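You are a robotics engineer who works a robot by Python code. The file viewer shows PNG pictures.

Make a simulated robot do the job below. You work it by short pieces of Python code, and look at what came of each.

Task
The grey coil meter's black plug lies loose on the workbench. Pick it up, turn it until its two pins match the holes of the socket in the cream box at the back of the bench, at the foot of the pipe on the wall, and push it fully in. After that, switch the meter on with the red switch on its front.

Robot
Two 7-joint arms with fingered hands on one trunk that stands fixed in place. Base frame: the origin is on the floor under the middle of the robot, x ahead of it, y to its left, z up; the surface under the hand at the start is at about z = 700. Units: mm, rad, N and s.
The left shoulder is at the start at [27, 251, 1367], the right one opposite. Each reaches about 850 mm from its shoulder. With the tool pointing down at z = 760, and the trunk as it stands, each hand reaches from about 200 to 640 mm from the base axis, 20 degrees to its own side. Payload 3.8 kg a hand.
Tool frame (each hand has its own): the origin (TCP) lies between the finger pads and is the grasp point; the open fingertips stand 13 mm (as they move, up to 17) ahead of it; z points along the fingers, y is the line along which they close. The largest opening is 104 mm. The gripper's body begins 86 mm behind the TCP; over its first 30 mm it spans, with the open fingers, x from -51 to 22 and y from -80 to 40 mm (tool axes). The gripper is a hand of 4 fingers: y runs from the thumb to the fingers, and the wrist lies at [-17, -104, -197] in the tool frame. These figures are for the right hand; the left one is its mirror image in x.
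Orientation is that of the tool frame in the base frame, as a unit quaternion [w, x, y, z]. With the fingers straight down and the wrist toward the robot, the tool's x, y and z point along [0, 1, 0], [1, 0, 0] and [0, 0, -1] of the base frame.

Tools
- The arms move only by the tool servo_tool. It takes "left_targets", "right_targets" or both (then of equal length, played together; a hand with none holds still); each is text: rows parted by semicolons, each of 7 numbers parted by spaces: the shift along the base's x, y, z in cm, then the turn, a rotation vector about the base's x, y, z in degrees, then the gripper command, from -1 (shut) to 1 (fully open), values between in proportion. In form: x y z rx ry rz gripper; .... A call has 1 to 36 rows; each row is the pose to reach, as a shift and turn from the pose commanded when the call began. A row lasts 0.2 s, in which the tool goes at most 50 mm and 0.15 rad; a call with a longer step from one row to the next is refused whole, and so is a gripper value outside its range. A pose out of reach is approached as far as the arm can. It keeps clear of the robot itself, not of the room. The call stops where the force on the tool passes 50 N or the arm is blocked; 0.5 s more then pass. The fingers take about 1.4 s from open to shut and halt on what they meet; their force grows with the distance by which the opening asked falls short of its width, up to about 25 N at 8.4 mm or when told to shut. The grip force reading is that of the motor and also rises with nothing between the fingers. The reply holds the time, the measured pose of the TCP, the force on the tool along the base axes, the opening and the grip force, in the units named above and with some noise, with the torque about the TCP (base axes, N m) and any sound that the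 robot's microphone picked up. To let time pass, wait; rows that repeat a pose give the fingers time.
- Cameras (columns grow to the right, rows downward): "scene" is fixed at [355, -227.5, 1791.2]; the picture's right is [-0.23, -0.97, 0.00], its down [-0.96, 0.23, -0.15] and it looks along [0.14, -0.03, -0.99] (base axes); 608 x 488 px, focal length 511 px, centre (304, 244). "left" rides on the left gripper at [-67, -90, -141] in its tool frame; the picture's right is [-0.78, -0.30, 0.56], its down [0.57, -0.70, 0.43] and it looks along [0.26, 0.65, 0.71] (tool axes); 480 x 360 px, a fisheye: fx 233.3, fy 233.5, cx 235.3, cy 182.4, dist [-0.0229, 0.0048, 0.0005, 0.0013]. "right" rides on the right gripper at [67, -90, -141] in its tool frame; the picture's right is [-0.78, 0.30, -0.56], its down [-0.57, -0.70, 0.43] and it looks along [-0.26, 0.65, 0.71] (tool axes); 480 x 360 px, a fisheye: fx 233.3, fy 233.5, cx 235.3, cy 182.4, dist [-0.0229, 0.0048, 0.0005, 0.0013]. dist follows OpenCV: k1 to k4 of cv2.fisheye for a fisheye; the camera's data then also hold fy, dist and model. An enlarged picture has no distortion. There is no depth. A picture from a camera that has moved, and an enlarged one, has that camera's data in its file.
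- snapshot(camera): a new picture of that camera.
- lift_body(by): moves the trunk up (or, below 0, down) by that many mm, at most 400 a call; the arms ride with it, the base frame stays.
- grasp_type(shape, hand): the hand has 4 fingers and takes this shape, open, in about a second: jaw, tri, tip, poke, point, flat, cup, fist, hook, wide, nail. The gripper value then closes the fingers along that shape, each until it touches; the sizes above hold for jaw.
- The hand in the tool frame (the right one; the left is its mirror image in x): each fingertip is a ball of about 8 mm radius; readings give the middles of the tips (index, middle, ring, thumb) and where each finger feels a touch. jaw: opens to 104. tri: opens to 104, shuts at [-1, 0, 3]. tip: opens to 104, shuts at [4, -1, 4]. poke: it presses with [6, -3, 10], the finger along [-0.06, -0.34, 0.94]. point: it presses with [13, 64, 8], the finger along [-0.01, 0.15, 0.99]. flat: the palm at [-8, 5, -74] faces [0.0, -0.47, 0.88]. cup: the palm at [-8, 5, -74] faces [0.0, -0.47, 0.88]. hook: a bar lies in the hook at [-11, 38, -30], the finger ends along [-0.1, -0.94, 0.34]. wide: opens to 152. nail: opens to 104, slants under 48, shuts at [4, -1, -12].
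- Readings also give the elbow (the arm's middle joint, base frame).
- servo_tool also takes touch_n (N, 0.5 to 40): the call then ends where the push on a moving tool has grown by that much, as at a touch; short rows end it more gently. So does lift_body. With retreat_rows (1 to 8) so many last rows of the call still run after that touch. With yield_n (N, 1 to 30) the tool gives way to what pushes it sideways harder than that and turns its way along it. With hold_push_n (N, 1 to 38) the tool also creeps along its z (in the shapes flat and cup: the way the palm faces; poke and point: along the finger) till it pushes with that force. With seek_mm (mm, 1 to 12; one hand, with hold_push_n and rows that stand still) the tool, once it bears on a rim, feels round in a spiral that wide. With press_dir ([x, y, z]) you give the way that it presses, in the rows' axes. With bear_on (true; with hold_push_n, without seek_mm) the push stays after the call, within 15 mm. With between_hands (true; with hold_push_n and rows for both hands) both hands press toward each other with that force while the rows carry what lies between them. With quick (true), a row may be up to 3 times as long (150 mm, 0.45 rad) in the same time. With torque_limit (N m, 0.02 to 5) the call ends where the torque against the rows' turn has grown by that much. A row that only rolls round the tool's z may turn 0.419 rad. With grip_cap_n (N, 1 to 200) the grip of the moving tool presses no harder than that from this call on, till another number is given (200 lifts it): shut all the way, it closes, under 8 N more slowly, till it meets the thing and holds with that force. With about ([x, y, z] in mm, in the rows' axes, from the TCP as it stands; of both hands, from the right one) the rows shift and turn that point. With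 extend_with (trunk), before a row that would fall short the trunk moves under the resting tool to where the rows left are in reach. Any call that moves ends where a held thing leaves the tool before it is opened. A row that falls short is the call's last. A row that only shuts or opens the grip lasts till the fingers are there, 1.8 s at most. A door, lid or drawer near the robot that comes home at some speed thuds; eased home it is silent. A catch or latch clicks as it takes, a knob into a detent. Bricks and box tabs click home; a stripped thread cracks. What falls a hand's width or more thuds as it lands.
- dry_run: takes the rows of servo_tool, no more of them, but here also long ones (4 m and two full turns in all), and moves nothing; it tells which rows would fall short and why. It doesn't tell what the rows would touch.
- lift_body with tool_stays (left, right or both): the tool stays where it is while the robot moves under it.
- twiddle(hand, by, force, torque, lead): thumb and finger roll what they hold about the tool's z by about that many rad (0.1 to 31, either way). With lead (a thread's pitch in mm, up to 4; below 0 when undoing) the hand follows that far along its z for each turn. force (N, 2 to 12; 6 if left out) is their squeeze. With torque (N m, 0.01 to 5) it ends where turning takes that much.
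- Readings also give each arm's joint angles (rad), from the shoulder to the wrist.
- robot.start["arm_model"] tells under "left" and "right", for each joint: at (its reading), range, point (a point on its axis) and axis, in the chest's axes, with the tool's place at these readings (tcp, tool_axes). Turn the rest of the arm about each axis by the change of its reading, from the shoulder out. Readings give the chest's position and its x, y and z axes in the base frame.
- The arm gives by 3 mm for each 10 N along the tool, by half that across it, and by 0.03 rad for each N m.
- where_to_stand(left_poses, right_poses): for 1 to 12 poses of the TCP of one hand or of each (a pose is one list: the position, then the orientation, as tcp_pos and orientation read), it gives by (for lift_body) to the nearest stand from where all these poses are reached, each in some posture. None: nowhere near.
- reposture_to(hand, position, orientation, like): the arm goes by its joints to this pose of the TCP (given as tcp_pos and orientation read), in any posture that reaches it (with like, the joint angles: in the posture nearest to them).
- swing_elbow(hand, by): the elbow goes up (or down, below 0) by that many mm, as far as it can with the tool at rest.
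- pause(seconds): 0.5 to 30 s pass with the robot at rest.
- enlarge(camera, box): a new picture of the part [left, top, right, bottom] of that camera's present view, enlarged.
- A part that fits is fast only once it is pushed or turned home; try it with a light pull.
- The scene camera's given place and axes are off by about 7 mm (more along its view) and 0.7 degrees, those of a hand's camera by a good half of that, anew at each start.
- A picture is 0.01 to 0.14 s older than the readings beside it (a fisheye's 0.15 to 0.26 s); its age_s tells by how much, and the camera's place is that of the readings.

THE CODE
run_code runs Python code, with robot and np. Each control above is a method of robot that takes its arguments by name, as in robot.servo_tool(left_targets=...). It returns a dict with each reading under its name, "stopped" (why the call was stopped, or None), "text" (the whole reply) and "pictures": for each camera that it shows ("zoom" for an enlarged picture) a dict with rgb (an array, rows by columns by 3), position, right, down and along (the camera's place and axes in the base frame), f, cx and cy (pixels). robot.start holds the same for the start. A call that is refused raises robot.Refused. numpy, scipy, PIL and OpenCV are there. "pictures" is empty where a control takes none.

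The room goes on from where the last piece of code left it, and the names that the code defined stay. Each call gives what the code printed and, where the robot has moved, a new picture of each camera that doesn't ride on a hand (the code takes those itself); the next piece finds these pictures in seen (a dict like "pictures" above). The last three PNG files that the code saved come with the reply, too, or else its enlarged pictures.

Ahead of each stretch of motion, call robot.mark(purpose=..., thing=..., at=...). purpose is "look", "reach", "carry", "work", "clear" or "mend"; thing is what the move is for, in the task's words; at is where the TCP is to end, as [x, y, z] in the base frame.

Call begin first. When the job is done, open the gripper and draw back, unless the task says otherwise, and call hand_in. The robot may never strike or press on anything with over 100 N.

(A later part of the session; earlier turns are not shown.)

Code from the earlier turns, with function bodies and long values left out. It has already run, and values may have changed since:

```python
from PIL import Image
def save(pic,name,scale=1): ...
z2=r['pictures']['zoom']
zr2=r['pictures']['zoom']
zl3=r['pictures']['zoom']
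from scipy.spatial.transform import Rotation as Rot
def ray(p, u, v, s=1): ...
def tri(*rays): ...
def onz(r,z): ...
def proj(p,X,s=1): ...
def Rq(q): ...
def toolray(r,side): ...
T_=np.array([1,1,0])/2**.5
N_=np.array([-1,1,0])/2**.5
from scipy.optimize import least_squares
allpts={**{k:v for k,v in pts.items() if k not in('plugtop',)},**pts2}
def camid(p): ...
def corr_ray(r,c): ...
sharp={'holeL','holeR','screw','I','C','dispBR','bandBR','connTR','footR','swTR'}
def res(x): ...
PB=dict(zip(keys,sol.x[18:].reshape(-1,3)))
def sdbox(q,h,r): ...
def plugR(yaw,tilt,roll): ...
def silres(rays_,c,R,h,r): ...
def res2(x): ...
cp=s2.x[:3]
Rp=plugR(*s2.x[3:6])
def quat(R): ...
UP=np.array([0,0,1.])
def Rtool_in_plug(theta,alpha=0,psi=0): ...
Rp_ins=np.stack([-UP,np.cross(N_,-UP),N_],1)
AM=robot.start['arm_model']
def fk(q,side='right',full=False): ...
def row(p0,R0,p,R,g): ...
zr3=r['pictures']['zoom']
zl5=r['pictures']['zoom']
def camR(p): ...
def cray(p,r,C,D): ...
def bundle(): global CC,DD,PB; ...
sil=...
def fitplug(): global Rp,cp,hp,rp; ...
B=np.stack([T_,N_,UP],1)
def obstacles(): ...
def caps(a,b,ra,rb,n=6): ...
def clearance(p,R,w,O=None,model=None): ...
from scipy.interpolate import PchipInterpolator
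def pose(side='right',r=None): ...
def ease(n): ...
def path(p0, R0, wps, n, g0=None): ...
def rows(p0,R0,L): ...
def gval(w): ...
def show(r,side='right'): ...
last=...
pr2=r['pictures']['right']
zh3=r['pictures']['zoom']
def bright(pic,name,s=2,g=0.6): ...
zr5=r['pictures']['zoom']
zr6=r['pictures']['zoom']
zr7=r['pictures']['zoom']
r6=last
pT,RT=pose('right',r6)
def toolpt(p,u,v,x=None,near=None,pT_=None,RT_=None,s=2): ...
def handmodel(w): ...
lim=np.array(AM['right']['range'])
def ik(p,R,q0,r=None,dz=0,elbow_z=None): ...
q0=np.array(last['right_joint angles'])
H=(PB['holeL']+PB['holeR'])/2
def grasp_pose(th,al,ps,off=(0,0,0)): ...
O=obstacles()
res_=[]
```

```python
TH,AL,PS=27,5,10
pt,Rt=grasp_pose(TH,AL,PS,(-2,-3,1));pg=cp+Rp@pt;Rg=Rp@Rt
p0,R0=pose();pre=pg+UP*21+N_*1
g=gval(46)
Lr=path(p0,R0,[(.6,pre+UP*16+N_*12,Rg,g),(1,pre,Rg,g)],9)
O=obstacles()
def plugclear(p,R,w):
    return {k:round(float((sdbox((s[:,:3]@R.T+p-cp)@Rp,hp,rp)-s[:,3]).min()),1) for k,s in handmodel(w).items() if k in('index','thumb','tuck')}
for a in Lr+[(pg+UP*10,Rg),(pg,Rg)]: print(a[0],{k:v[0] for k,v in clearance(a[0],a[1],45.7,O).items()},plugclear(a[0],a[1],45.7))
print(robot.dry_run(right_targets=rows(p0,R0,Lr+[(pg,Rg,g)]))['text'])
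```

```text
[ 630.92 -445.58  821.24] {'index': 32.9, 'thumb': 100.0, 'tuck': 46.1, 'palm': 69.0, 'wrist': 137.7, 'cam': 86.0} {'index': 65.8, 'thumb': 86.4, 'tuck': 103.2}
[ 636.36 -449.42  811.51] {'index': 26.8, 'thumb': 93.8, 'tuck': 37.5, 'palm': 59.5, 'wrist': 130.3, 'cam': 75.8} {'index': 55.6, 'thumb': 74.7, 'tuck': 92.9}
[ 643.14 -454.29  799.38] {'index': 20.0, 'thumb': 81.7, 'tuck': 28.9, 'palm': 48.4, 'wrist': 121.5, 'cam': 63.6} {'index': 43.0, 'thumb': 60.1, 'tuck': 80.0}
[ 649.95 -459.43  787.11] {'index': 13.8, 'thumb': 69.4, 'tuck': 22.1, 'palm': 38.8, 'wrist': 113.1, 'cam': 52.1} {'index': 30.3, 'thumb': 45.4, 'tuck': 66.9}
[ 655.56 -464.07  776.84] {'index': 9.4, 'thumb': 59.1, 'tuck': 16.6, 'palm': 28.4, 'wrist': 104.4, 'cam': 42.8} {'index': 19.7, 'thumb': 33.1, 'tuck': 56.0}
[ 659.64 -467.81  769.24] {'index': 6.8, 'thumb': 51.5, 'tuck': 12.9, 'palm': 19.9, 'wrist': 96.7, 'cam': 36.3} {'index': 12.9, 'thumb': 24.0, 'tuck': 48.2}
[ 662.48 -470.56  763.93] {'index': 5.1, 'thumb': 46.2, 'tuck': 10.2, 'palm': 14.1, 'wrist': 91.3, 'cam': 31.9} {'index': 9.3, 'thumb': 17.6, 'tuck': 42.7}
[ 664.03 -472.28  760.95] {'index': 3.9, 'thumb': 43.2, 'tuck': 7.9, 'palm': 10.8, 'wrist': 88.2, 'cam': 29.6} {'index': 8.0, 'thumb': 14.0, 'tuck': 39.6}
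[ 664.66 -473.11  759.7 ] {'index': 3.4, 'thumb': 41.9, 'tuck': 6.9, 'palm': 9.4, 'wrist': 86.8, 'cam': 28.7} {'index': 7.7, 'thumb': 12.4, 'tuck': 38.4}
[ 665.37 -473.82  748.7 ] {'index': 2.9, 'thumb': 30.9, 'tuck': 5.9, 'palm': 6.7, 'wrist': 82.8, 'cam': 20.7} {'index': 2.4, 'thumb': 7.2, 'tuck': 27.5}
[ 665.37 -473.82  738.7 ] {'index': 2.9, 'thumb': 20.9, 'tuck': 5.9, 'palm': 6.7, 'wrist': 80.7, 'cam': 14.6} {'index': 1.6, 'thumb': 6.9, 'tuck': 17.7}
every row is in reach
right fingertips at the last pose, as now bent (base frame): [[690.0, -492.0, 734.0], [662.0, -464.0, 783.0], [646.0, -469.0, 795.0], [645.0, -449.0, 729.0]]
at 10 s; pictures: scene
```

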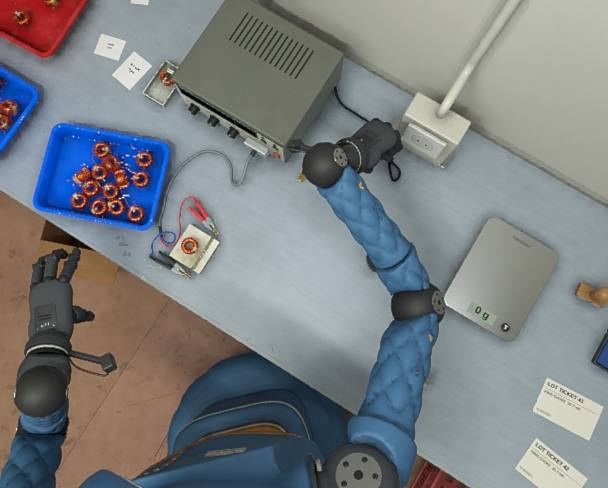

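```python
print('expected tips',np.array(last['right_fingertips'])@Rg.T+pg)
robot.mark(purpose='reach',thing="the coil meter's black plug",at=[float(a) for a in pg])
r=robot.servo_tool(right_targets=rows(p0,R0,Lr),touch_n=6);last=r;show(r)
p1,R1=pose();print('err',p1-pre,np.degrees(Rot.from_matrix(R1@Rg.T).as_rotvec()))
r=robot.snapshot(camera='right'); pr3=r['pictures']['right']; save(pr3,'b.png',2)
r=robot.enlarge(camera='right',box=[160,160,280,290]); zr8=r['pictures']['zoom']; bright(zr8,'a.png',2,.7); r8=last
```

```text
expected tips [[ 690.21 -492.78  735.97]
 [ 662.38 -465.24  785.09]
 [ 646.01 -470.12  797.62]
 [ 646.08 -449.13  731.46]]
stopped: None
t: 14.0
right_tcp_pos: [666.2, -471.8, 757.0]
right_orientation: [0.107, 0.936, 0.313, -0.122]
right_wrist_force: [-0.2, 0.2, 0.1]
right_torque: [-0.01, 0.0, 0.0]
right_opening: 45.7
right_gripper_force: 0.0
right_shape: tip
right_fingertips: [[9.6, 29.6, 4.0], [-11.0, -2.5, -45.9], [-30.1, -7.0, -53.9], [0.8, -32.0, 3.0]]
right_joint angles: [1.077, 0.569, -0.574, 1.281, -0.014, -1.721, 0.942]
right_elbow: [330.4, -413.3, 877.7]
right joints allow a turn about the tool's z of: [0.873, -1.92]
trunk travel left (down, up): [-197.0, 559.0]
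chest position: [87.7, -0.5, 1049.5]
chest axes: [[0.9735, 0.0001, -0.2288], [0.0, 1.0, 0.0005], [0.2288, -0.0004, 0.9735]]
err [ 1.54  1.31 -2.7 ] [0.09 0.46 0.23]
at 14 s; pictures: scene, b.png, a.png
```

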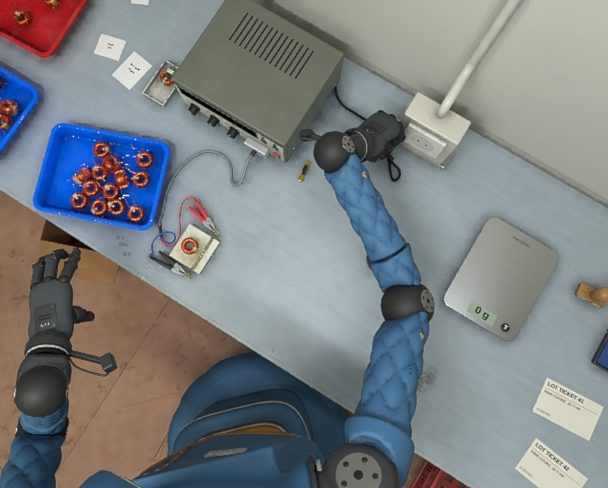

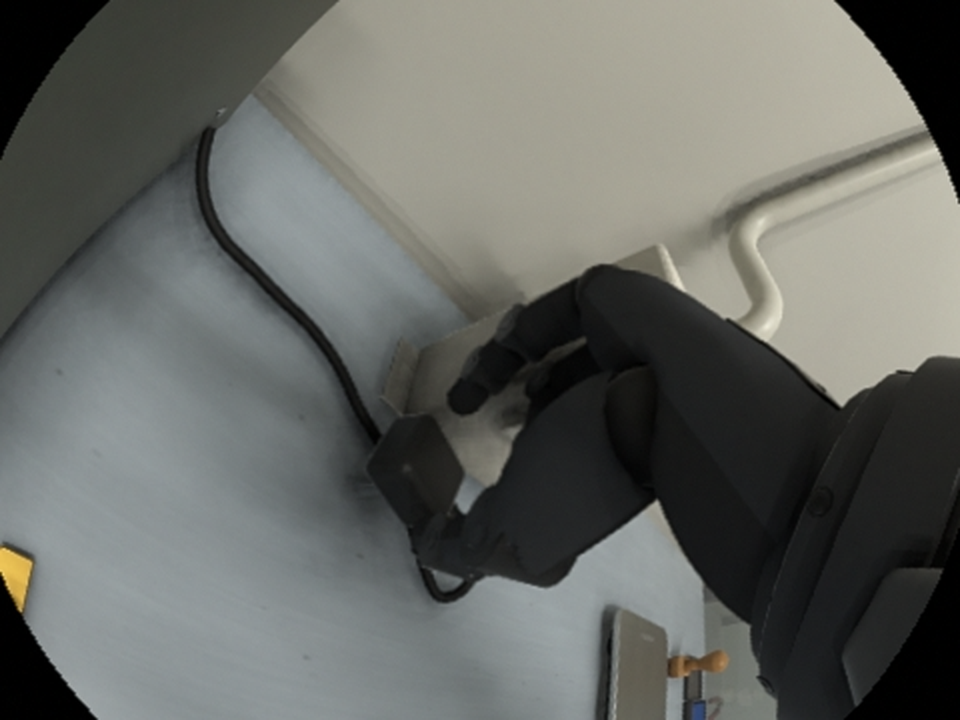

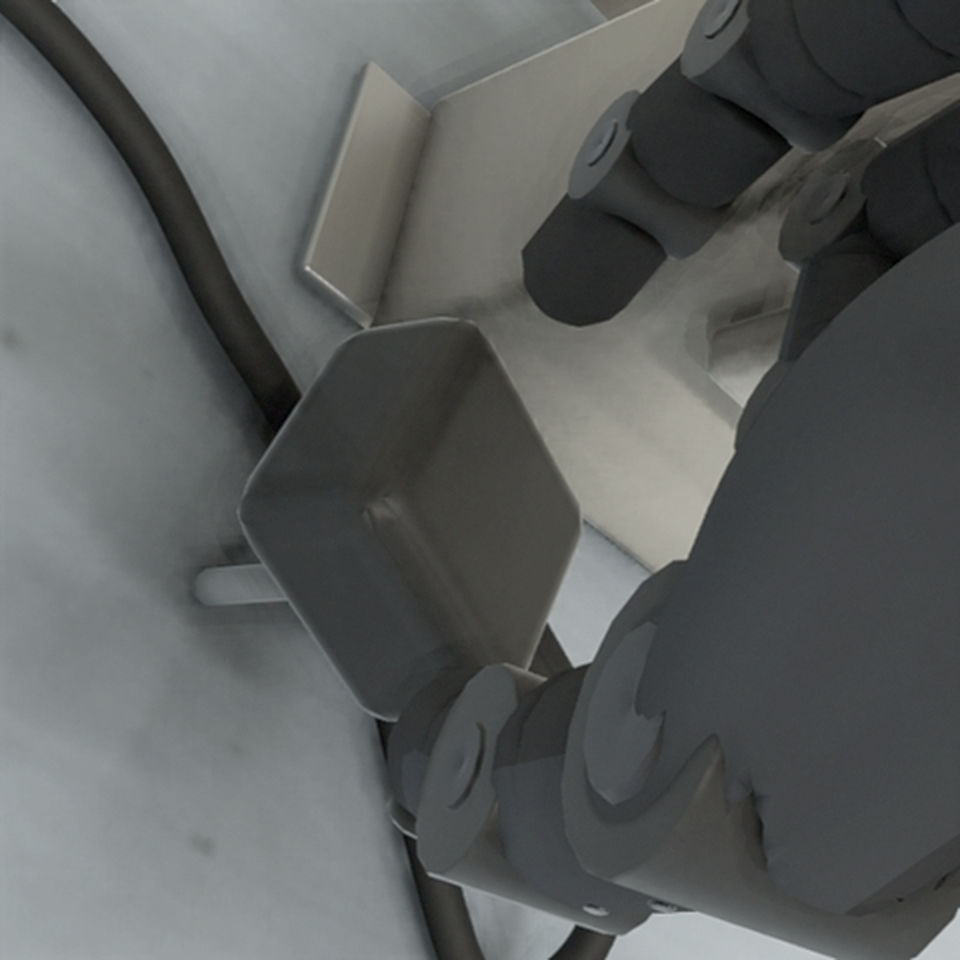

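```python
for p in (zr8,pr3): p['cam']=1;p['pose']=6
allpts['pin'].append((zr8,211,586,2));allpts['footL'].append((zr8,304,269,2));allpts['footL2'].append((zr8,371,62,2))
import io,contextlib
def qbundle(keys=('holeL','holeR','pin','footL','I')):
    b=io.StringIO()
    with contextlib.redirect_stdout(b): bundle()
    L=b.getvalue().split('\n');print('\n'.join(L[:3+len(DD)]+[l for l in L if l.split(' ')[0] in keys]))
qbundle()
sil.append((zr8,2,[(450,317),(474,323),(510,385),(550,455),(578,512),(579,535),(552,615),(530,662),(385,720),(365,712),(330,665),(290,600),(262,560),(241,520),(243,500),(275,440),(310,385),(342,345),(365,331),(410,322)]))
fitplug()
pT,RT=pose();print('tip',toolpt(zr8,580,268,near=[9.6,29.6,4]))
pt,Rt=grasp_pose(TH,AL,PS,(-1.5,-2.5,.5));pg=cp+Rp@pt;Rg=Rp@Rt
print(pg,pg-pT,np.degrees(Rot.from_matrix(Rg@RT.T).as_rotvec()))
print(clearance(pg,RT,45.7),plugclear(pg,RT,45.7))
print('tips in plug',((np.array(last['right_fingertips'])@RT.T+pg-cp)@Rp)[[0,3]])
```

```text
[[ 1.8   1.3   1.95 -0.04 -0.1  -0.03]
 [ 1.58 -3.56 -1.84  0.2  -0.11 -0.09]
 [ 2.29  0.1   5.25  0.09  0.03 -0.02]]
[[ 0.01  0.01  0.   -0.   -0.   -0.  ]
 [-0.03 -0.01 -0.1  -0.03 -0.03  0.03]
 [ 0.07 -0.05 -0.06  0.05  0.04 -0.  ]
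 [ 0.02 -0.02  0.08  0.01  0.01  0.01]
 [-0.03  0.05  0.12 -0.04 -0.04  0.  ]
 [-0.3   0.12 -0.05  0.01 -0.04 -0.07]
 [ 0.44 -0.14  0.03  0.03  0.06  0.  ]]
holeL [ 648.2  -533.82  795.86] t,n 80.9 -835.8 [0.1, 0.1, 0.1, 0.1, 0.1]
holeR [ 634.68 -547.4   795.69] t,n 61.7 -835.9 [0.2, 0.1, 0.1, 0.1, 0.1]
pin [ 667.79 -463.84  701.64] t,n 144.2 -800.2 [0.7, 0.5, 0.2, 0.7, 0.4, 0.5]
I [ 702.16 -251.85  764.71] t,n 318.4 -674.6 [0.1, 0.0, 0.1, 0.1]
footL [ 704.98 -499.02  702.25] t,n 145.6 -851.4 [0.2, 0.2, 0.0, 0.1]
[ 667.88 -474.34  731.11] [-150.91   11.31    0.27] [19.78 17.39 11.79  5.35] 0.33804155452337364
pin in plug [  0.85  -9.36 -29.83] sleeve [33.83 -0.51  3.39]
tip [ 9.64 29.32  4.24]
[ 665.43 -474.12  736.91] [ -0.77  -2.32 -20.09] [ 0.43 -0.44 -0.06]
{'index': (2.5, 'box'), 'thumb': (20.4, 'bench'), 'tuck': (5.2, 'box'), 'palm': (5.8, 'plate'), 'wrist': (79.6, 'box'), 'cam': (14.5, 'meter')} {'index': 2.1, 'thumb': 6.3, 'tuck': 17.2}
tips in plug [[-10.92  27.21   0.59]
 [  7.15 -32.34   0.32]]
at 14 s; pictures: none, as the robot has not moved
```

```python
p0,R0=pose();d=pg-p0
L=[(p0+d*[.6,.6,.15],R0,g),(p0+d*[1,1,.4],R0,g),(p0+d*[1,1,.7],R0,g),(p0+d*[1,1,.92],R0,g),(pg,R0,g)]
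r=robot.servo_tool(right_targets=rows(p0,R0,L),touch_n=5);last=r;show(r)
p1,R1=pose();print('err',p1-pg)
r=robot.enlarge(camera='right',box=[160,160,280,290]); zr9=r['pictures']['zoom']; bright(zr9,'a.png',2,.7); r9=last
if not last['stopped'] and np.linalg.norm(p1-pg)<2:
    y=R1[:,1]
    L=[(p1+y*.8,R1,gval(41)),(p1+y*1.5,R1,gval(36)),(p1+y*1.5,R1,gval(30)),(p1+y*1.5,R1,-1),(p1+y*1.5,R1,-1)]
    r=robot.servo_tool(right_targets=rows(p1,R1,L));last=r;show(r)
    r=robot.enlarge(camera='right',box=[160,160,280,290]); zr10=r['pictures']['zoom']; bright(zr10,'b.png',2,.7); r10=last
```

```text
stopped: None
t: 15.5
right_tcp_pos: [665.4, -473.9, 737.8]
right_orientation: [0.108, 0.936, 0.314, -0.121]
right_wrist_force: [-0.3, 0.4, -0.3]
right_torque: [0.0, 0.0, 0.01]
right_opening: 45.7
right_gripper_force: 0.1
right_shape: tip
right_fingertips: [[9.6, 29.6, 4.0], [-11.0, -2.5, -45.9], [-30.1, -7.0, -53.9], [0.8, -32.0, 3.0]]
right_joint angles: [1.049, 0.562, -0.576, 1.258, -0.024, -1.682, 0.963]
right_elbow: [325.5, -411.9, 867.5]
right joints allow a turn about the tool's z of: [0.873, -1.92]
trunk travel left (down, up): [-197.0, 559.0]
chest position: [87.7, -0.5, 1049.5]
chest axes: [[0.9735, 0.0001, -0.2287], [0.0, 1.0, 0.0004], [0.2287, -0.0004, 0.9735]]
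err [-0.03  0.22  0.89]
stopped: None
t: 17.9
right_tcp_pos: [664.7, -475.8, 736.8]
right_orientation: [0.108, 0.936, 0.313, -0.122]
right_wrist_force: [-0.7, -0.2, -0.3]
right_mean force: [0.14, -0.05, 0.08]
right_torque: [0.01, -0.03, -0.01]
right_opening: 29.7
right_gripper_force: 25.0
right_shape: tip
right_fingertips: [[9.4, 22.4, 4.7], [-11.4, -2.7, -57.6], [-30.1, -5.0, -64.0], [-1.7, -23.7, 1.7]]
right_touch: [[8.4, 16.1, 2.9], -, -, [-0.8, -18.9, 3.4]]
right_joint angles: [1.051, 0.562, -0.574, 1.253, -0.024, -1.681, 0.96]
right_elbow: [326.4, -409.8, 873.3]
right joints allow a turn about the tool's z of: [0.873, -1.92]
trunk travel left (down, up): [-197.0, 559.0]
chest position: [87.7, -0.5, 1049.5]
chest axes: [[0.9735, 0.0001, -0.2288], [0.0, 1.0, 0.0004], [0.2288, -0.0004, 0.9735]]
at 18 s; pictures: scene, a.png, b.png
```

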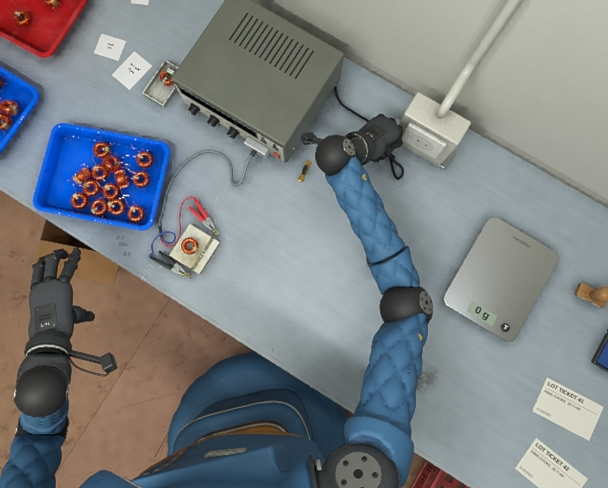

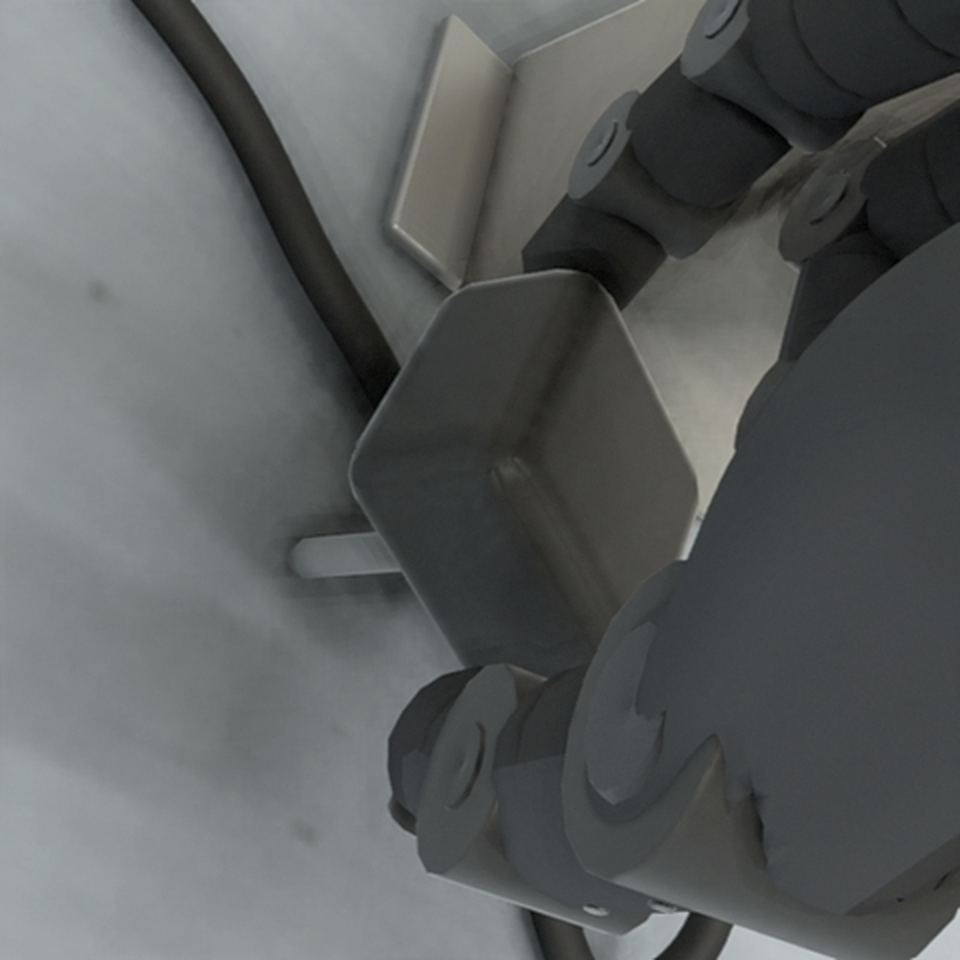

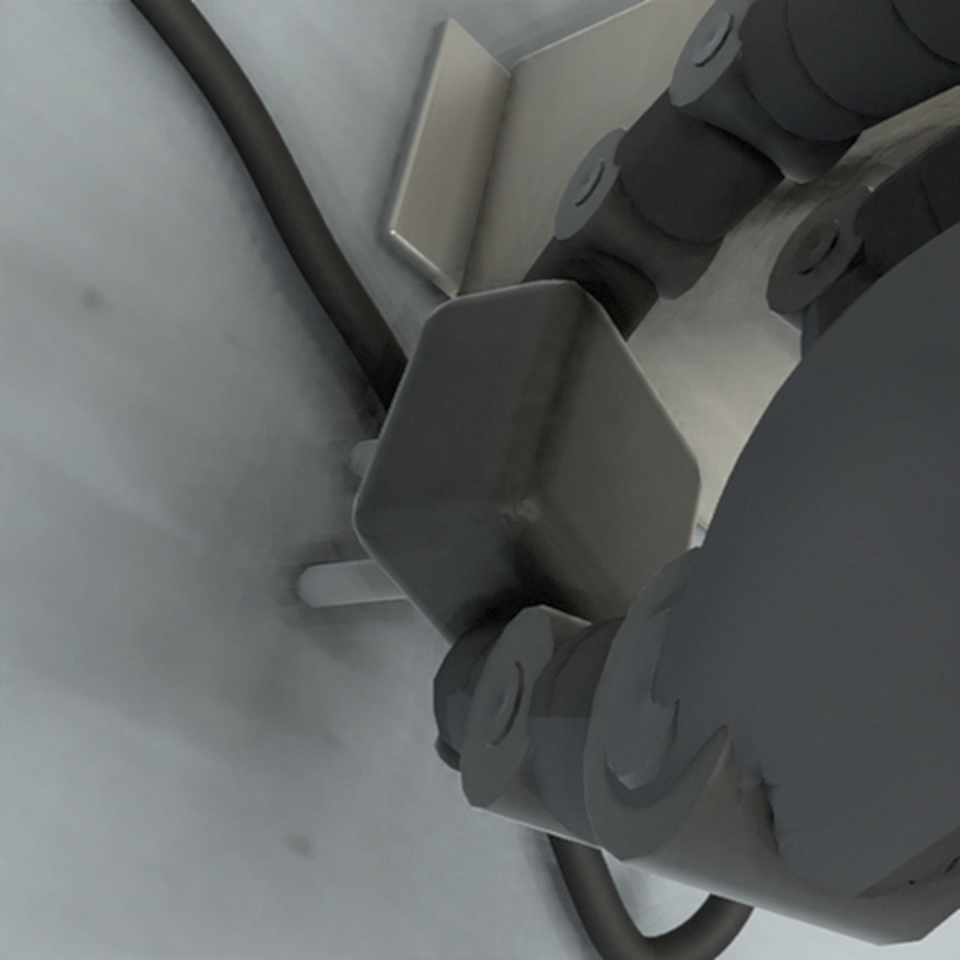

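```python
r=robot.enlarge(camera='right',box=[190,190,255,250]); zr11=r['pictures']['zoom']; bright(zr11,'a.png',2,.7)
for p in (zr9,zr10,zr11): p['cam']=1;p['pose']=99
```

```text
at 18 s; pictures: a.png
```

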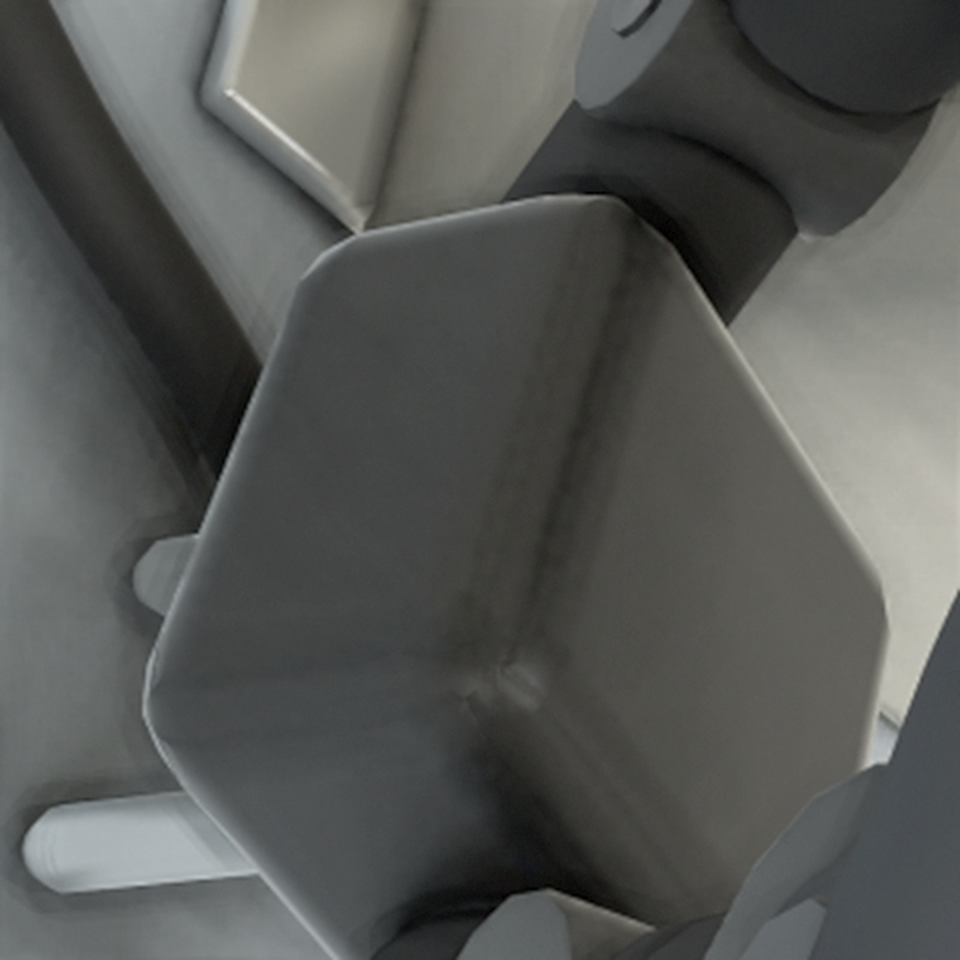

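```python
silA=sil+[(zr9,2,[(565,269),(592,277),(620,315),(660,405),(696,485),(696,512),(683,556),(462,662),(420,595),(380,535),(355,495),(350,468),(385,400),(415,350),(440,305),(465,285),(520,274)])]
pinA=[(zr9,2,[(375,532),(340,534),(305,537),(290,558),(303,578),(350,576),(395,573)]),
(zr8,2,[(260,564),(210,567),(195,586),(208,605),(250,604),(285,602)]),
(zr5,2,[(240,631),(195,638),(176,660),(193,683),(230,679),(272,673)]),
(zr3,2,[(315,497),(285,520),(262,540),(258,556),(275,568),(300,557),(318,542)]),
(zl3,2,[(330,647),(312,680),(298,708),(318,727),(340,715),(360,683),(377,654)]),
(zl5,2,[(218,708),(205,738),(194,763),(203,770),(222,738),(236,708)])]
silB=[(zr11,2,[(580,194),(615,196),(668,240),(725,325),(790,430),(878,580),(888,625),(880,690),(870,755),(330,952),(290,910),(255,870),(195,800),(160,752),(143,712),(147,662),(165,615),(200,530),(260,378),(300,283),(325,251),(358,235),(430,219),(505,202)])]
pinB=[(zr11,2,[(180,793),(120,799),(60,805),(32,824),(23,852),(36,879),(68,893),(150,884),(245,875)]),(zr11,2,[(195,535),(160,540),(140,556),(133,578),(142,601),(160,613)])]
def mk(S_): return [cray(p,ray(p,u,v,s),CC,DD) for p,s,L in S_ for u,v in L]
def pinres(rays_,c,R,L,rad,sp=9.5):
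    o=[]
    for oo,d in rays_:
        best=1e9
        for sy in(-sp,sp):
            Q=(np.c_[np.zeros(120),np.full(120,sy),np.linspace(-8,-L+rad,120)])@R.T+c-oo
            best=min(best,np.linalg.norm(np.cross(Q,d),axis=1).min())
        o.append(best-rad)
    return np.array(o)
rA,rpA,rB,rpB=mk(silA),mk(pinA),mk(silB),mk(pinB)
def resj(x):
    h,rr,L,rad=x[12:15],x[15],x[16],x[17]
    RA,RB=plugR(*x[3:6]),plugR(*x[9:12])
    return np.r_[silres(rA,x[:3],RA,h,rr),pinres(rpA,x[:3],RA,L,rad),2*silres(rB,x[6:9],RB,h,rr),2*pinres(rpB,x[6:9],RB,L,rad)]
x0=np.r_[cp,np.radians([-151,11,0]),cp,np.radians([-141,11,0]),hp,rp,32,2.4]
sj=least_squares(resj,x0,x_scale=[1,1,1,.03,.03,.03]*2+[1]*6,loss='soft_l1',f_scale=.3)
x=sj.x;print(x[:3],np.degrees(x[3:6]),x[6:9],np.degrees(x[9:12]),x[12:],np.std(sj.fun))
print(sj.fun[-len(rB)-len(rpB):]/2)
hp,rp,PL,PRAD=x[12:15],x[15],x[16],x[17]
cB,RB=x[6:9],plugR(*x[9:12])
pT,RT=pose()
c_t,R_t=RT.T@(cB-pT),RT.T@RB
print('plug in tool',c_t,R_t)
print('tips in plug',((np.array(last['right_fingertips'])-c_t)@R_t))
print('touch in plug',(np.array([[8.4,16.1,2.9],[-0.8,-18.9,3.4]])-c_t)@R_t)
```

```text
[ 667.95 -474.41  730.81] [-151.12   10.16   -0.1 ] [ 667.39 -472.8   734.1 ] [-142.76    9.85   -0.09] [19.82 17.58 11.73  5.48 30.87  2.35] 0.3625698165324592
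[-0.05  0.13  0.03  0.19  0.14 -0.16 -0.3  -0.15 -0.   -0.06  0.1   0.12  0.13 -0.03  0.07  0.02  0.01 -0.05 -0.04 -0.12  0.   -0.03  0.06  0.2
 -0.05 -0.03  0.   -0.06 -0.03 -0.1   0.06 -0.01 -0.01 -0.11 -0.03 -0.    0.04 -0.04 -0.1 ]
plug in tool [ 4.56 -1.03  1.29] [[-0.89  0.02 -0.45]
 [-0.04  0.99  0.12]
 [ 0.45  0.13 -0.88]]
tips in plug [[ -3.6   23.79  -2.33]
 [-12.46  -9.45  58.99]
 [  1.36 -12.98  72.86]
 [  6.58 -22.58  -0.31]]
touch in plug [[ -3.3   17.29  -1.06]
 [  6.37 -17.58  -1.62]]
at 18 s; pictures: none, as the robot has not moved
```

```python
H=(PB['holeL']+PB['holeR'])/2
def tool_from_plug(c,Rpl): 
    R=Rpl@R_t.T; return c-R@c_t,R
plugS=np.array([[sx*14.3,sy*12.1,sz*6.2,5.5] for sx in(-1,1) for sy in(-1,1) for sz in(-1,1)]+[[0,sy*9.5,-PL+PRAD,PRAD] for sy in(-1,1)]+[[32,0,3,6]])
def allclear(p,R,w=31):
    m=handmodel(w);m['plug']=np.c_[plugS[:,:3]@R_t.T+c_t,plugS[:,3]]
    return {k:v[0] for k,v in clearance(p,R,w,O,m).items()}
O=obstacles()
p0,R0=pose()
def slerp(Ra,Rb,s): return Rot.from_rotvec(Rot.from_matrix(Rb@Ra.T).as_rotvec()*s).as_matrix()@Ra
pe,Re=tool_from_plug(H+N_*(PL+8),Rp_ins)
print(pe,pe@B,p0@B,np.degrees(Rot.from_matrix(Re@R0.T).as_rotvec()))
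wps=[(.2,p0+UP*20+N_*8,R0,-1),(.55,B@[112,-782,785],slerp(R0,Re,.45),-1),(.85,pe+N_*7+T_*6,slerp(R0,Re,.93),-1),(1,pe,Re,-1)]
Lr=path(p0,R0,wps,26)
for dz in (0,50):
  q=np.array(last['right_joint angles'])
  for a in Lr[1::3]:
    q,e,el,wr=ik(a[0],a[1],q,dz=dz);print(a[0]@B,q,e,el[2].round(),allclear(a[0],a[1]) if dz==0 else '')
print(robot.dry_run(right_targets=rows(p0,R0,Lr+[(pe-N_*29,Re,-1)]))['text'])
```

```text
[ 611.06 -511.3   792.34] [  70.54 -793.63  792.34] [ 133.57 -806.46  736.8 ] [ -5.91 -86.16 -67.57]
[ 134.17 -805.26  740.  ] [ 1.06  0.56 -0.57  1.25 -0.02 -1.68  0.95] 0.0 872.0 {'index': 3.4, 'thumb': 24.4, 'tuck': 5.7, 'palm': 5.9, 'wrist': 80.5, 'cam': 16.9, 'plug': 5.4}
[ 134.83 -801.6   748.67] [ 1.06  0.57 -0.57  1.27 -0.02 -1.71  0.95] 0.0 874.0 {'index': 5.2, 'thumb': 33.0, 'tuck': 9.4, 'palm': 9.6, 'wrist': 86.0, 'cam': 21.7, 'plug': 14.0}
[ 132.22 -797.18  760.4 ] [ 1.06  0.58 -0.56  1.33 -0.02 -1.75  0.95] 0.0 874.0 {'index': 4.7, 'thumb': 44.5, 'tuck': 10.1, 'palm': 16.0, 'wrist': 93.3, 'cam': 32.0, 'plug': 24.8}
[ 123.34 -789.86  774.63] [ 0.96  0.59 -0.5   1.49 -0.16 -1.81  1.25] 0.0 855.0 {'index': 3.2, 'thumb': 55.5, 'tuck': 21.3, 'palm': 31.7, 'wrist': 109.9, 'cam': 50.0, 'plug': 30.7}
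[ 111.67 -781.82  785.18] [ 0.85  0.54 -0.45  1.59 -0.41 -1.88  1.69] 0.0 828.0 {'index': 24.1, 'thumb': 61.0, 'tuck': 47.6, 'palm': 60.5, 'wrist': 107.7, 'cam': 70.3, 'plug': 25.6}
[  91.84 -781.2   790.4 ] [ 0.79  0.46 -0.4   1.56 -0.64 -1.93  2.17] 0.0 808.0 {'index': 33.3, 'thumb': 49.5, 'tuck': 67.3, 'palm': 85.4, 'wrist': 92.6, 'cam': 94.4, 'plug': 19.8}
[  76.65 -786.53  792.34] [ 0.79  0.4  -0.35  1.46 -0.76 -1.95  2.5 ] 0.0 803.0 {'index': 34.3, 'thumb': 37.7, 'tuck': 71.7, 'palm': 87.3, 'wrist': 74.7, 'cam': 111.6, 'plug': 14.6}
[  72.21 -791.23  792.34] [ 0.81  0.38 -0.33  1.41 -0.79 -1.94  2.61] 0.0 804.0 {'index': 31.6, 'thumb': 31.3, 'tuck': 67.9, 'palm': 80.7, 'wrist': 66.9, 'cam': 116.4, 'plug': 10.5}
[  70.54 -793.63  792.34] [ 0.81  0.37 -0.33  1.39 -0.79 -1.94  2.64] 0.0 805.0 {'index': 29.7, 'thumb': 28.4, 'tuck': 65.6, 'palm': 79.2, 'wrist': 65.0, 'cam': 118.1, 'plug': 8.3}
[ 134.17 -805.26  740.  ] [ 1.04  0.48 -0.62  1.   -0.06 -1.5   1.01] 0.0 921.0 
[ 134.83 -801.6   748.67] [ 1.04  0.49 -0.61  1.04 -0.05 -1.54  1.  ] 0.0 922.0 
[ 132.22 -797.18  760.4 ] [ 1.02  0.51 -0.6   1.11 -0.05 -1.58  1.01] 0.0 920.0 
[ 123.34 -789.86  774.63] [ 0.91  0.53 -0.55  1.29 -0.19 -1.66  1.33] 0.0 899.0 
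[ 111.67 -781.82  785.18] [ 0.8   0.48 -0.49  1.4  -0.43 -1.75  1.8 ] 0.0 873.0 
[  91.84 -781.2   790.4 ] [ 0.75  0.4  -0.44  1.34 -0.64 -1.81  2.31] 0.0 857.0 
[  76.65 -786.53  792.34] [ 0.77  0.34 -0.39  1.22 -0.74 -1.83  2.66] 0.0 856.0 
[  72.21 -791.23  792.34] [ 0.79  0.32 -0.37  1.16 -0.77 -1.82  2.77] 0.0 859.0 
[  70.54 -793.63  792.34] [ 0.8   0.32 -0.36  1.14 -0.77 -1.82  2.8 ] 0.0 860.0 
every row is in reach
right fingertips at the last pose, as now bent (base frame): [[619.0, -551.0, 800.0], [599.0, -485.0, 809.0], [592.0, -473.0, 795.0], [651.0, -518.0, 790.0]]
at 18 s; pictures: scene
```

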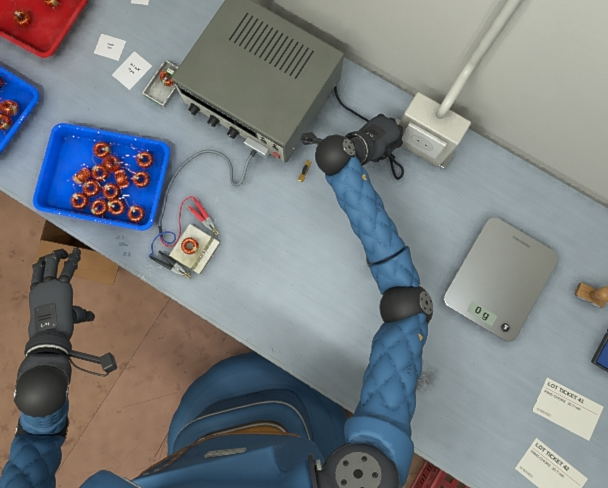

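```python
wps=[(.24,p0+UP*22+N_*17,slerp(R0,Re,.03),-1),(.56,B@[114,-777,785],slerp(R0,Re,.45),-1),(.85,pe+N_*7+T_*6,slerp(R0,Re,.93),-1),(1,pe,Re,-1)]
Lr=path(p0,R0,wps,28)
print([min(allclear(a[0],a[1]).values()) for a in Lr])
dr=robot.dry_run(right_targets=rows(p0,R0,Lr))['text'];print(dr)
if dr.startswith('every row'):
    robot.mark(purpose='carry',thing="the black plug, to the socket in the cream box",at=[float(a) for a in pe])
    r=robot.servo_tool(right_targets=rows(p0,R0,Lr));last=r;show(r)
    p1,R1=pose();print('err',(p1-pe)@B,np.degrees(Rot.from_matrix(R1@Re.T).as_rotvec())@B)
    r=robot.snapshot(camera='right'); pr4=r['pictures']['right']; save(pr4,'a.png',2)
    r=robot.enlarge(camera='right',box=[170,180,255,265]); zr12=r['pictures']['zoom']; bright(zr12,'b.png',2,.8); r12=last
    r=robot.enlarge(camera='scene',box=[380,110,455,180]); zs12=r['pictures']['zoom']; bright(zs12,'c.png',2,.8)
```

```text
[3.0, 3.8, 4.7, 5.8, 7.0, 8.3, 9.5, 10.2, 10.5, 10.8, 11.4, 10.1, 14.2, 21.4, 27.8, 28.7, 25.7, 22.8, 20.1, 17.7, 15.6, 13.8, 12.3, 11.1, 10.2, 9.4, 8.7, 8.3]
every row is in reach
right fingertips at the last pose, as now bent (base frame): [[599.0, -530.0, 800.0], [578.0, -465.0, 809.0], [572.0, -452.0, 795.0], [631.0, -497.0, 790.0]]
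Traceback (most recent call last):
  File "code31", line 8, in <module>
    r=robot.servo_tool(right_targets=rows(p0,R0,Lr));last=r;show(r)
Refused: row 13 steps farther than a row can; nothing moved
at 18 s; pictures: scene
```

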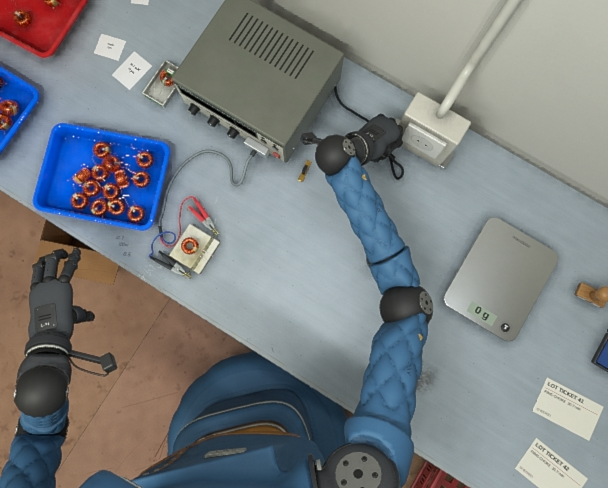

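```python
def path2(p0,R0,wps,n,g0=None,wr=150):
    ss=[0]+[w[0] for w in wps];Pi=PchipInterpolator(ss,np.array([p0]+[w[1] for w in wps]))
    Ri=PchipInterpolator(ss,np.array([np.zeros(3)]+[Rot.from_matrix(w[2]@R0.T).as_rotvec() for w in wps]))
    gs=[wps[0][3] if g0 is None else g0]+[w[3] for w in wps]
    u=np.linspace(0,1,500);a=np.r_[0,np.cumsum(np.linalg.norm(np.diff(np.c_[Pi(u),wr*Ri(u)],axis=0),axis=1))];a/=a[-1]
    L=[(Pi(s),Rot.from_rotvec(Ri(s)).as_matrix()@R0,float(np.interp(s,ss,gs))) for s in np.interp(np.clip(ease(n),0,1),a,u)]
    A=[(p0,R0)]+L
    print('max step',max(np.linalg.norm(b[0]-a_[0]) for a_,b in zip(A,A[1:])),max(Rot.from_matrix(b[1]@a_[1].T).magnitude() for a_,b in zip(A,A[1:])))
    return L
Lr=path2(p0,R0,wps,24)
print([min(allclear(a[0],a[1]).values()) for a in Lr])
robot.mark(purpose='carry',thing="the black plug, to the socket in the cream box",at=[float(a) for a in pe])
r=robot.servo_tool(right_targets=rows(p0,R0,Lr));last=r;show(r)
p1,R1=pose();print('err',(p1-pe)@B,np.degrees(Rot.from_matrix(R1@Re.T).as_rotvec())@B)
r=robot.snapshot(camera='right'); pr4=r['pictures']['right']; save(pr4,'a.png',2)
r=robot.enlarge(camera='right',box=[170,180,255,265]); zr12=r['pictures']['zoom']; bright(zr12,'b.png',2,.8); r12=last
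r=robot.enlarge(camera='scene',box=[380,110,455,180]); zs12=r['pictures']['zoom']; bright(zs12,'c.png',2,.8)
```

```text
max step 9.168304270504569 0.12512900573002741
[4.1, 6.3, 8.9, 10.4, 10.8, 11.9, 10.1, 10.9, 14.5, 19.8, 25.5, 29.6, 28.2, 26.2, 24.4, 22.5, 20.8, 19.1, 17.5, 15.9, 13.8, 11.9, 10.3, 8.3]
stopped: None
t: 23.1
right_tcp_pos: [612.4, -510.9, 792.5]
right_orientation: [0.244, 0.77, -0.365, 0.463]
right_wrist_force: [0.2, 0.4, -0.7]
right_torque: [-0.01, 0.08, -0.01]
right_opening: 29.3
right_gripper_force: 25.3
right_shape: tip
right_fingertips: [[9.4, 22.4, 4.7], [-11.4, -2.7, -57.6], [-30.4, -4.2, -64.3], [0.4, -24.0, 3.2]]
right_touch: [[9.4, 17.4, 4.2], -, -, [-0.6, -19.4, 3.6]]
right_joint angles: [0.768, 0.195, -0.089, 1.405, -1.051, -1.785, 2.51]
right_elbow: [294.9, -311.6, 786.5]
right joints allow a turn about the tool's z of: [1.92, -6.283]
trunk travel left (down, up): [-197.0, 559.0]
chest position: [87.9, 0.4, 1047.6]
chest axes: [[0.9733, 0.0001, -0.2296], [0.0, 1.0, 0.0003], [0.2296, -0.0003, 0.9733]]
err [ 1.23 -0.66  0.16] [-0.1   0.12  0.02]
at 23 s; pictures: scene, a.png, b.png, c.png
```

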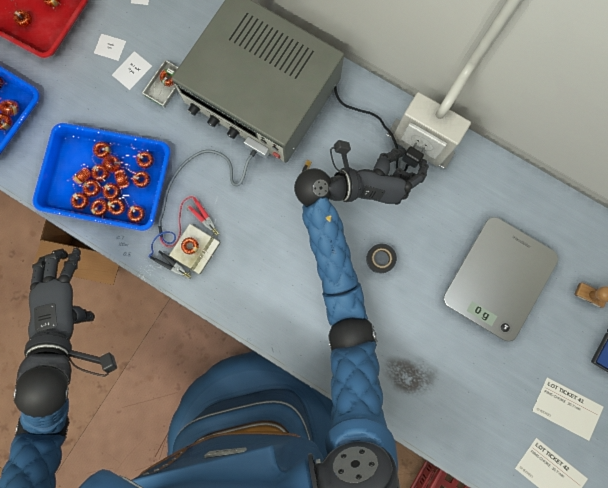

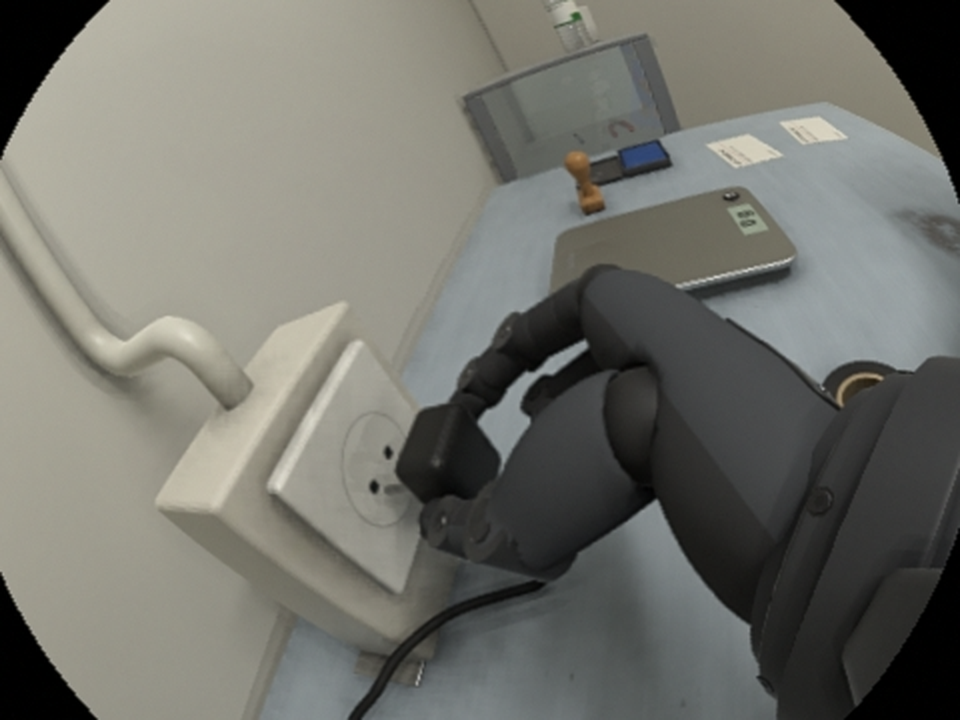

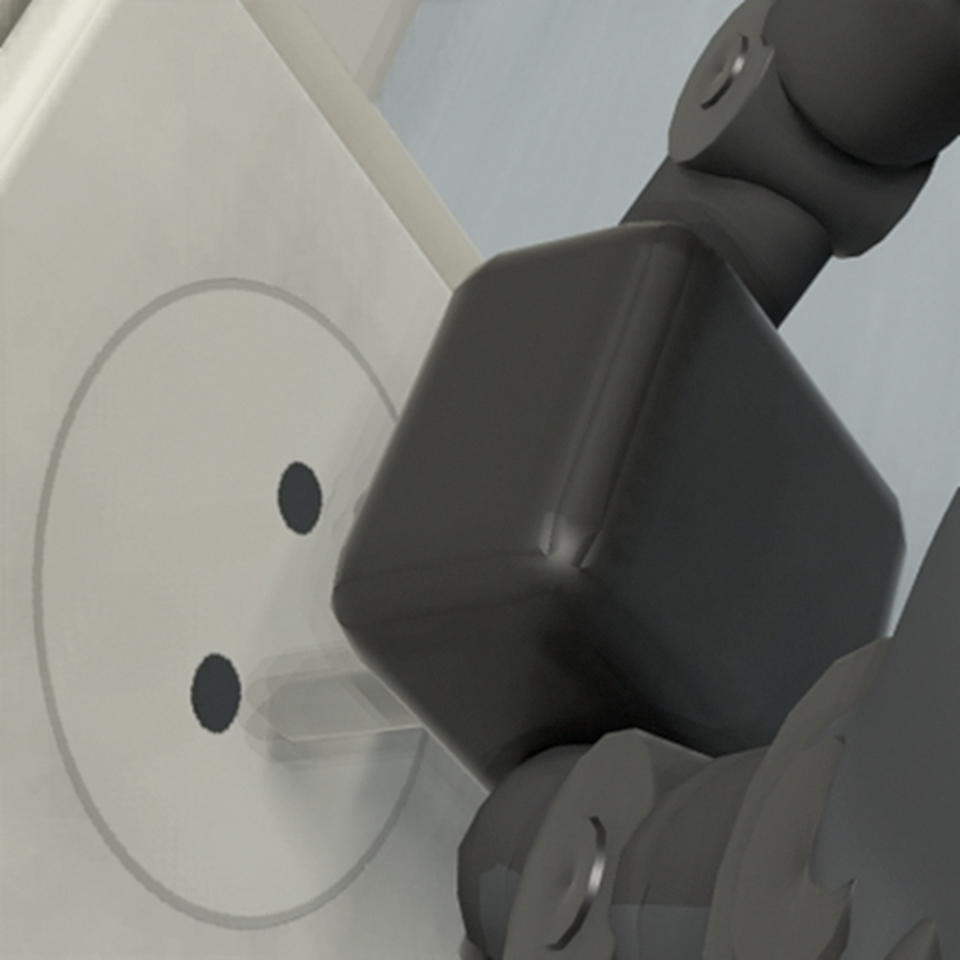

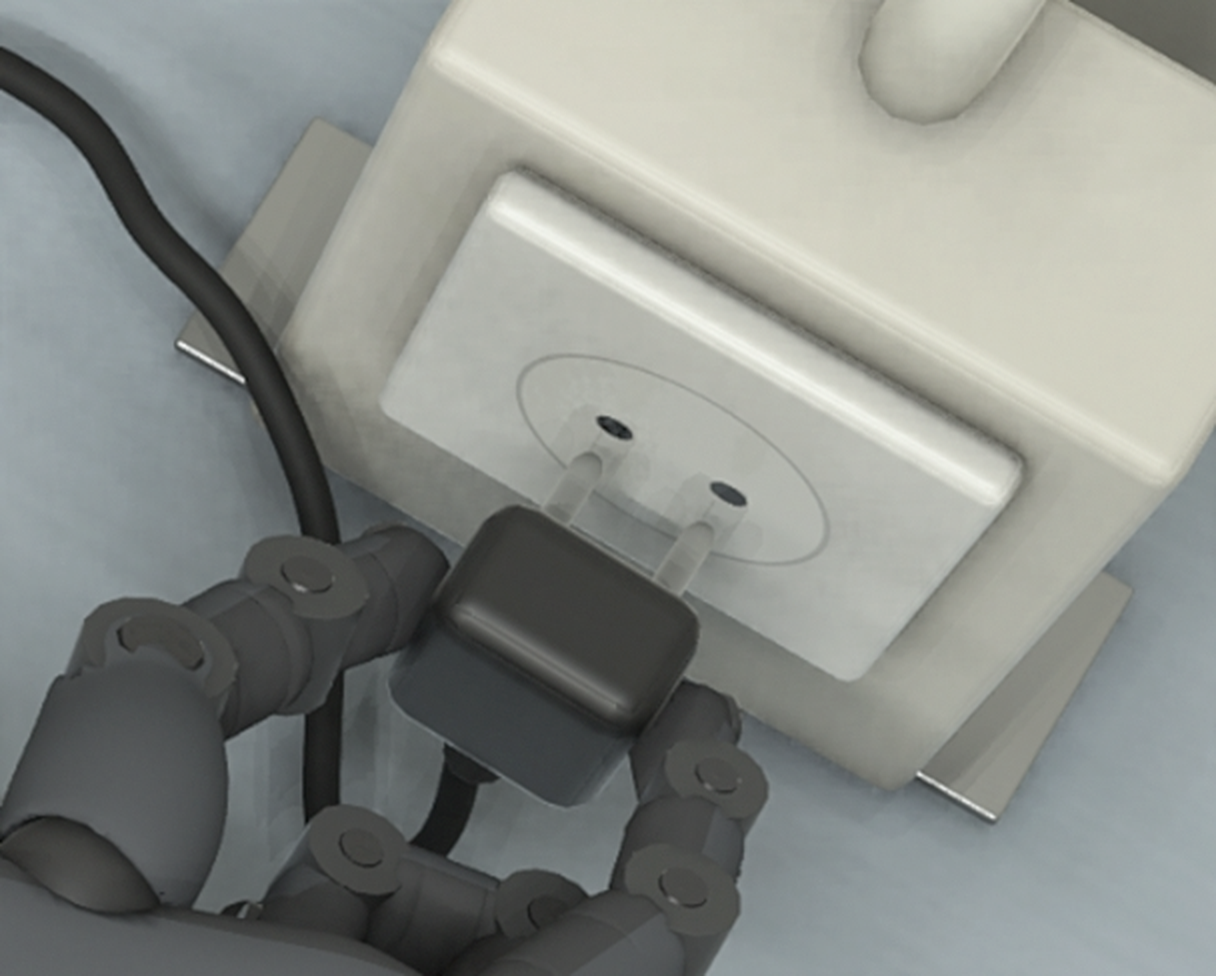

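```python
r=robot.enlarge(camera='scene',box=[400,132,434,170]); zs13=r['pictures']['zoom']; bright(zs13,'c.png',2,1)
a=zr12['rgb'].astype(float)[290:400,90:230]; a=np.clip((a-120)/(200-120),0,1)*255
Image.fromarray(a.astype(np.uint8)).resize((140*8,110*8),Image.BICUBIC).save('a.png')
r=robot.snapshot(camera='left'); pl4=r['pictures']['left']; save(pl4,'b.png',2)
print(zs13['f'],zs12['f'])
```

```text
6562.5 3562.5
at 23 s; pictures: c.png, a.png, b.png
```

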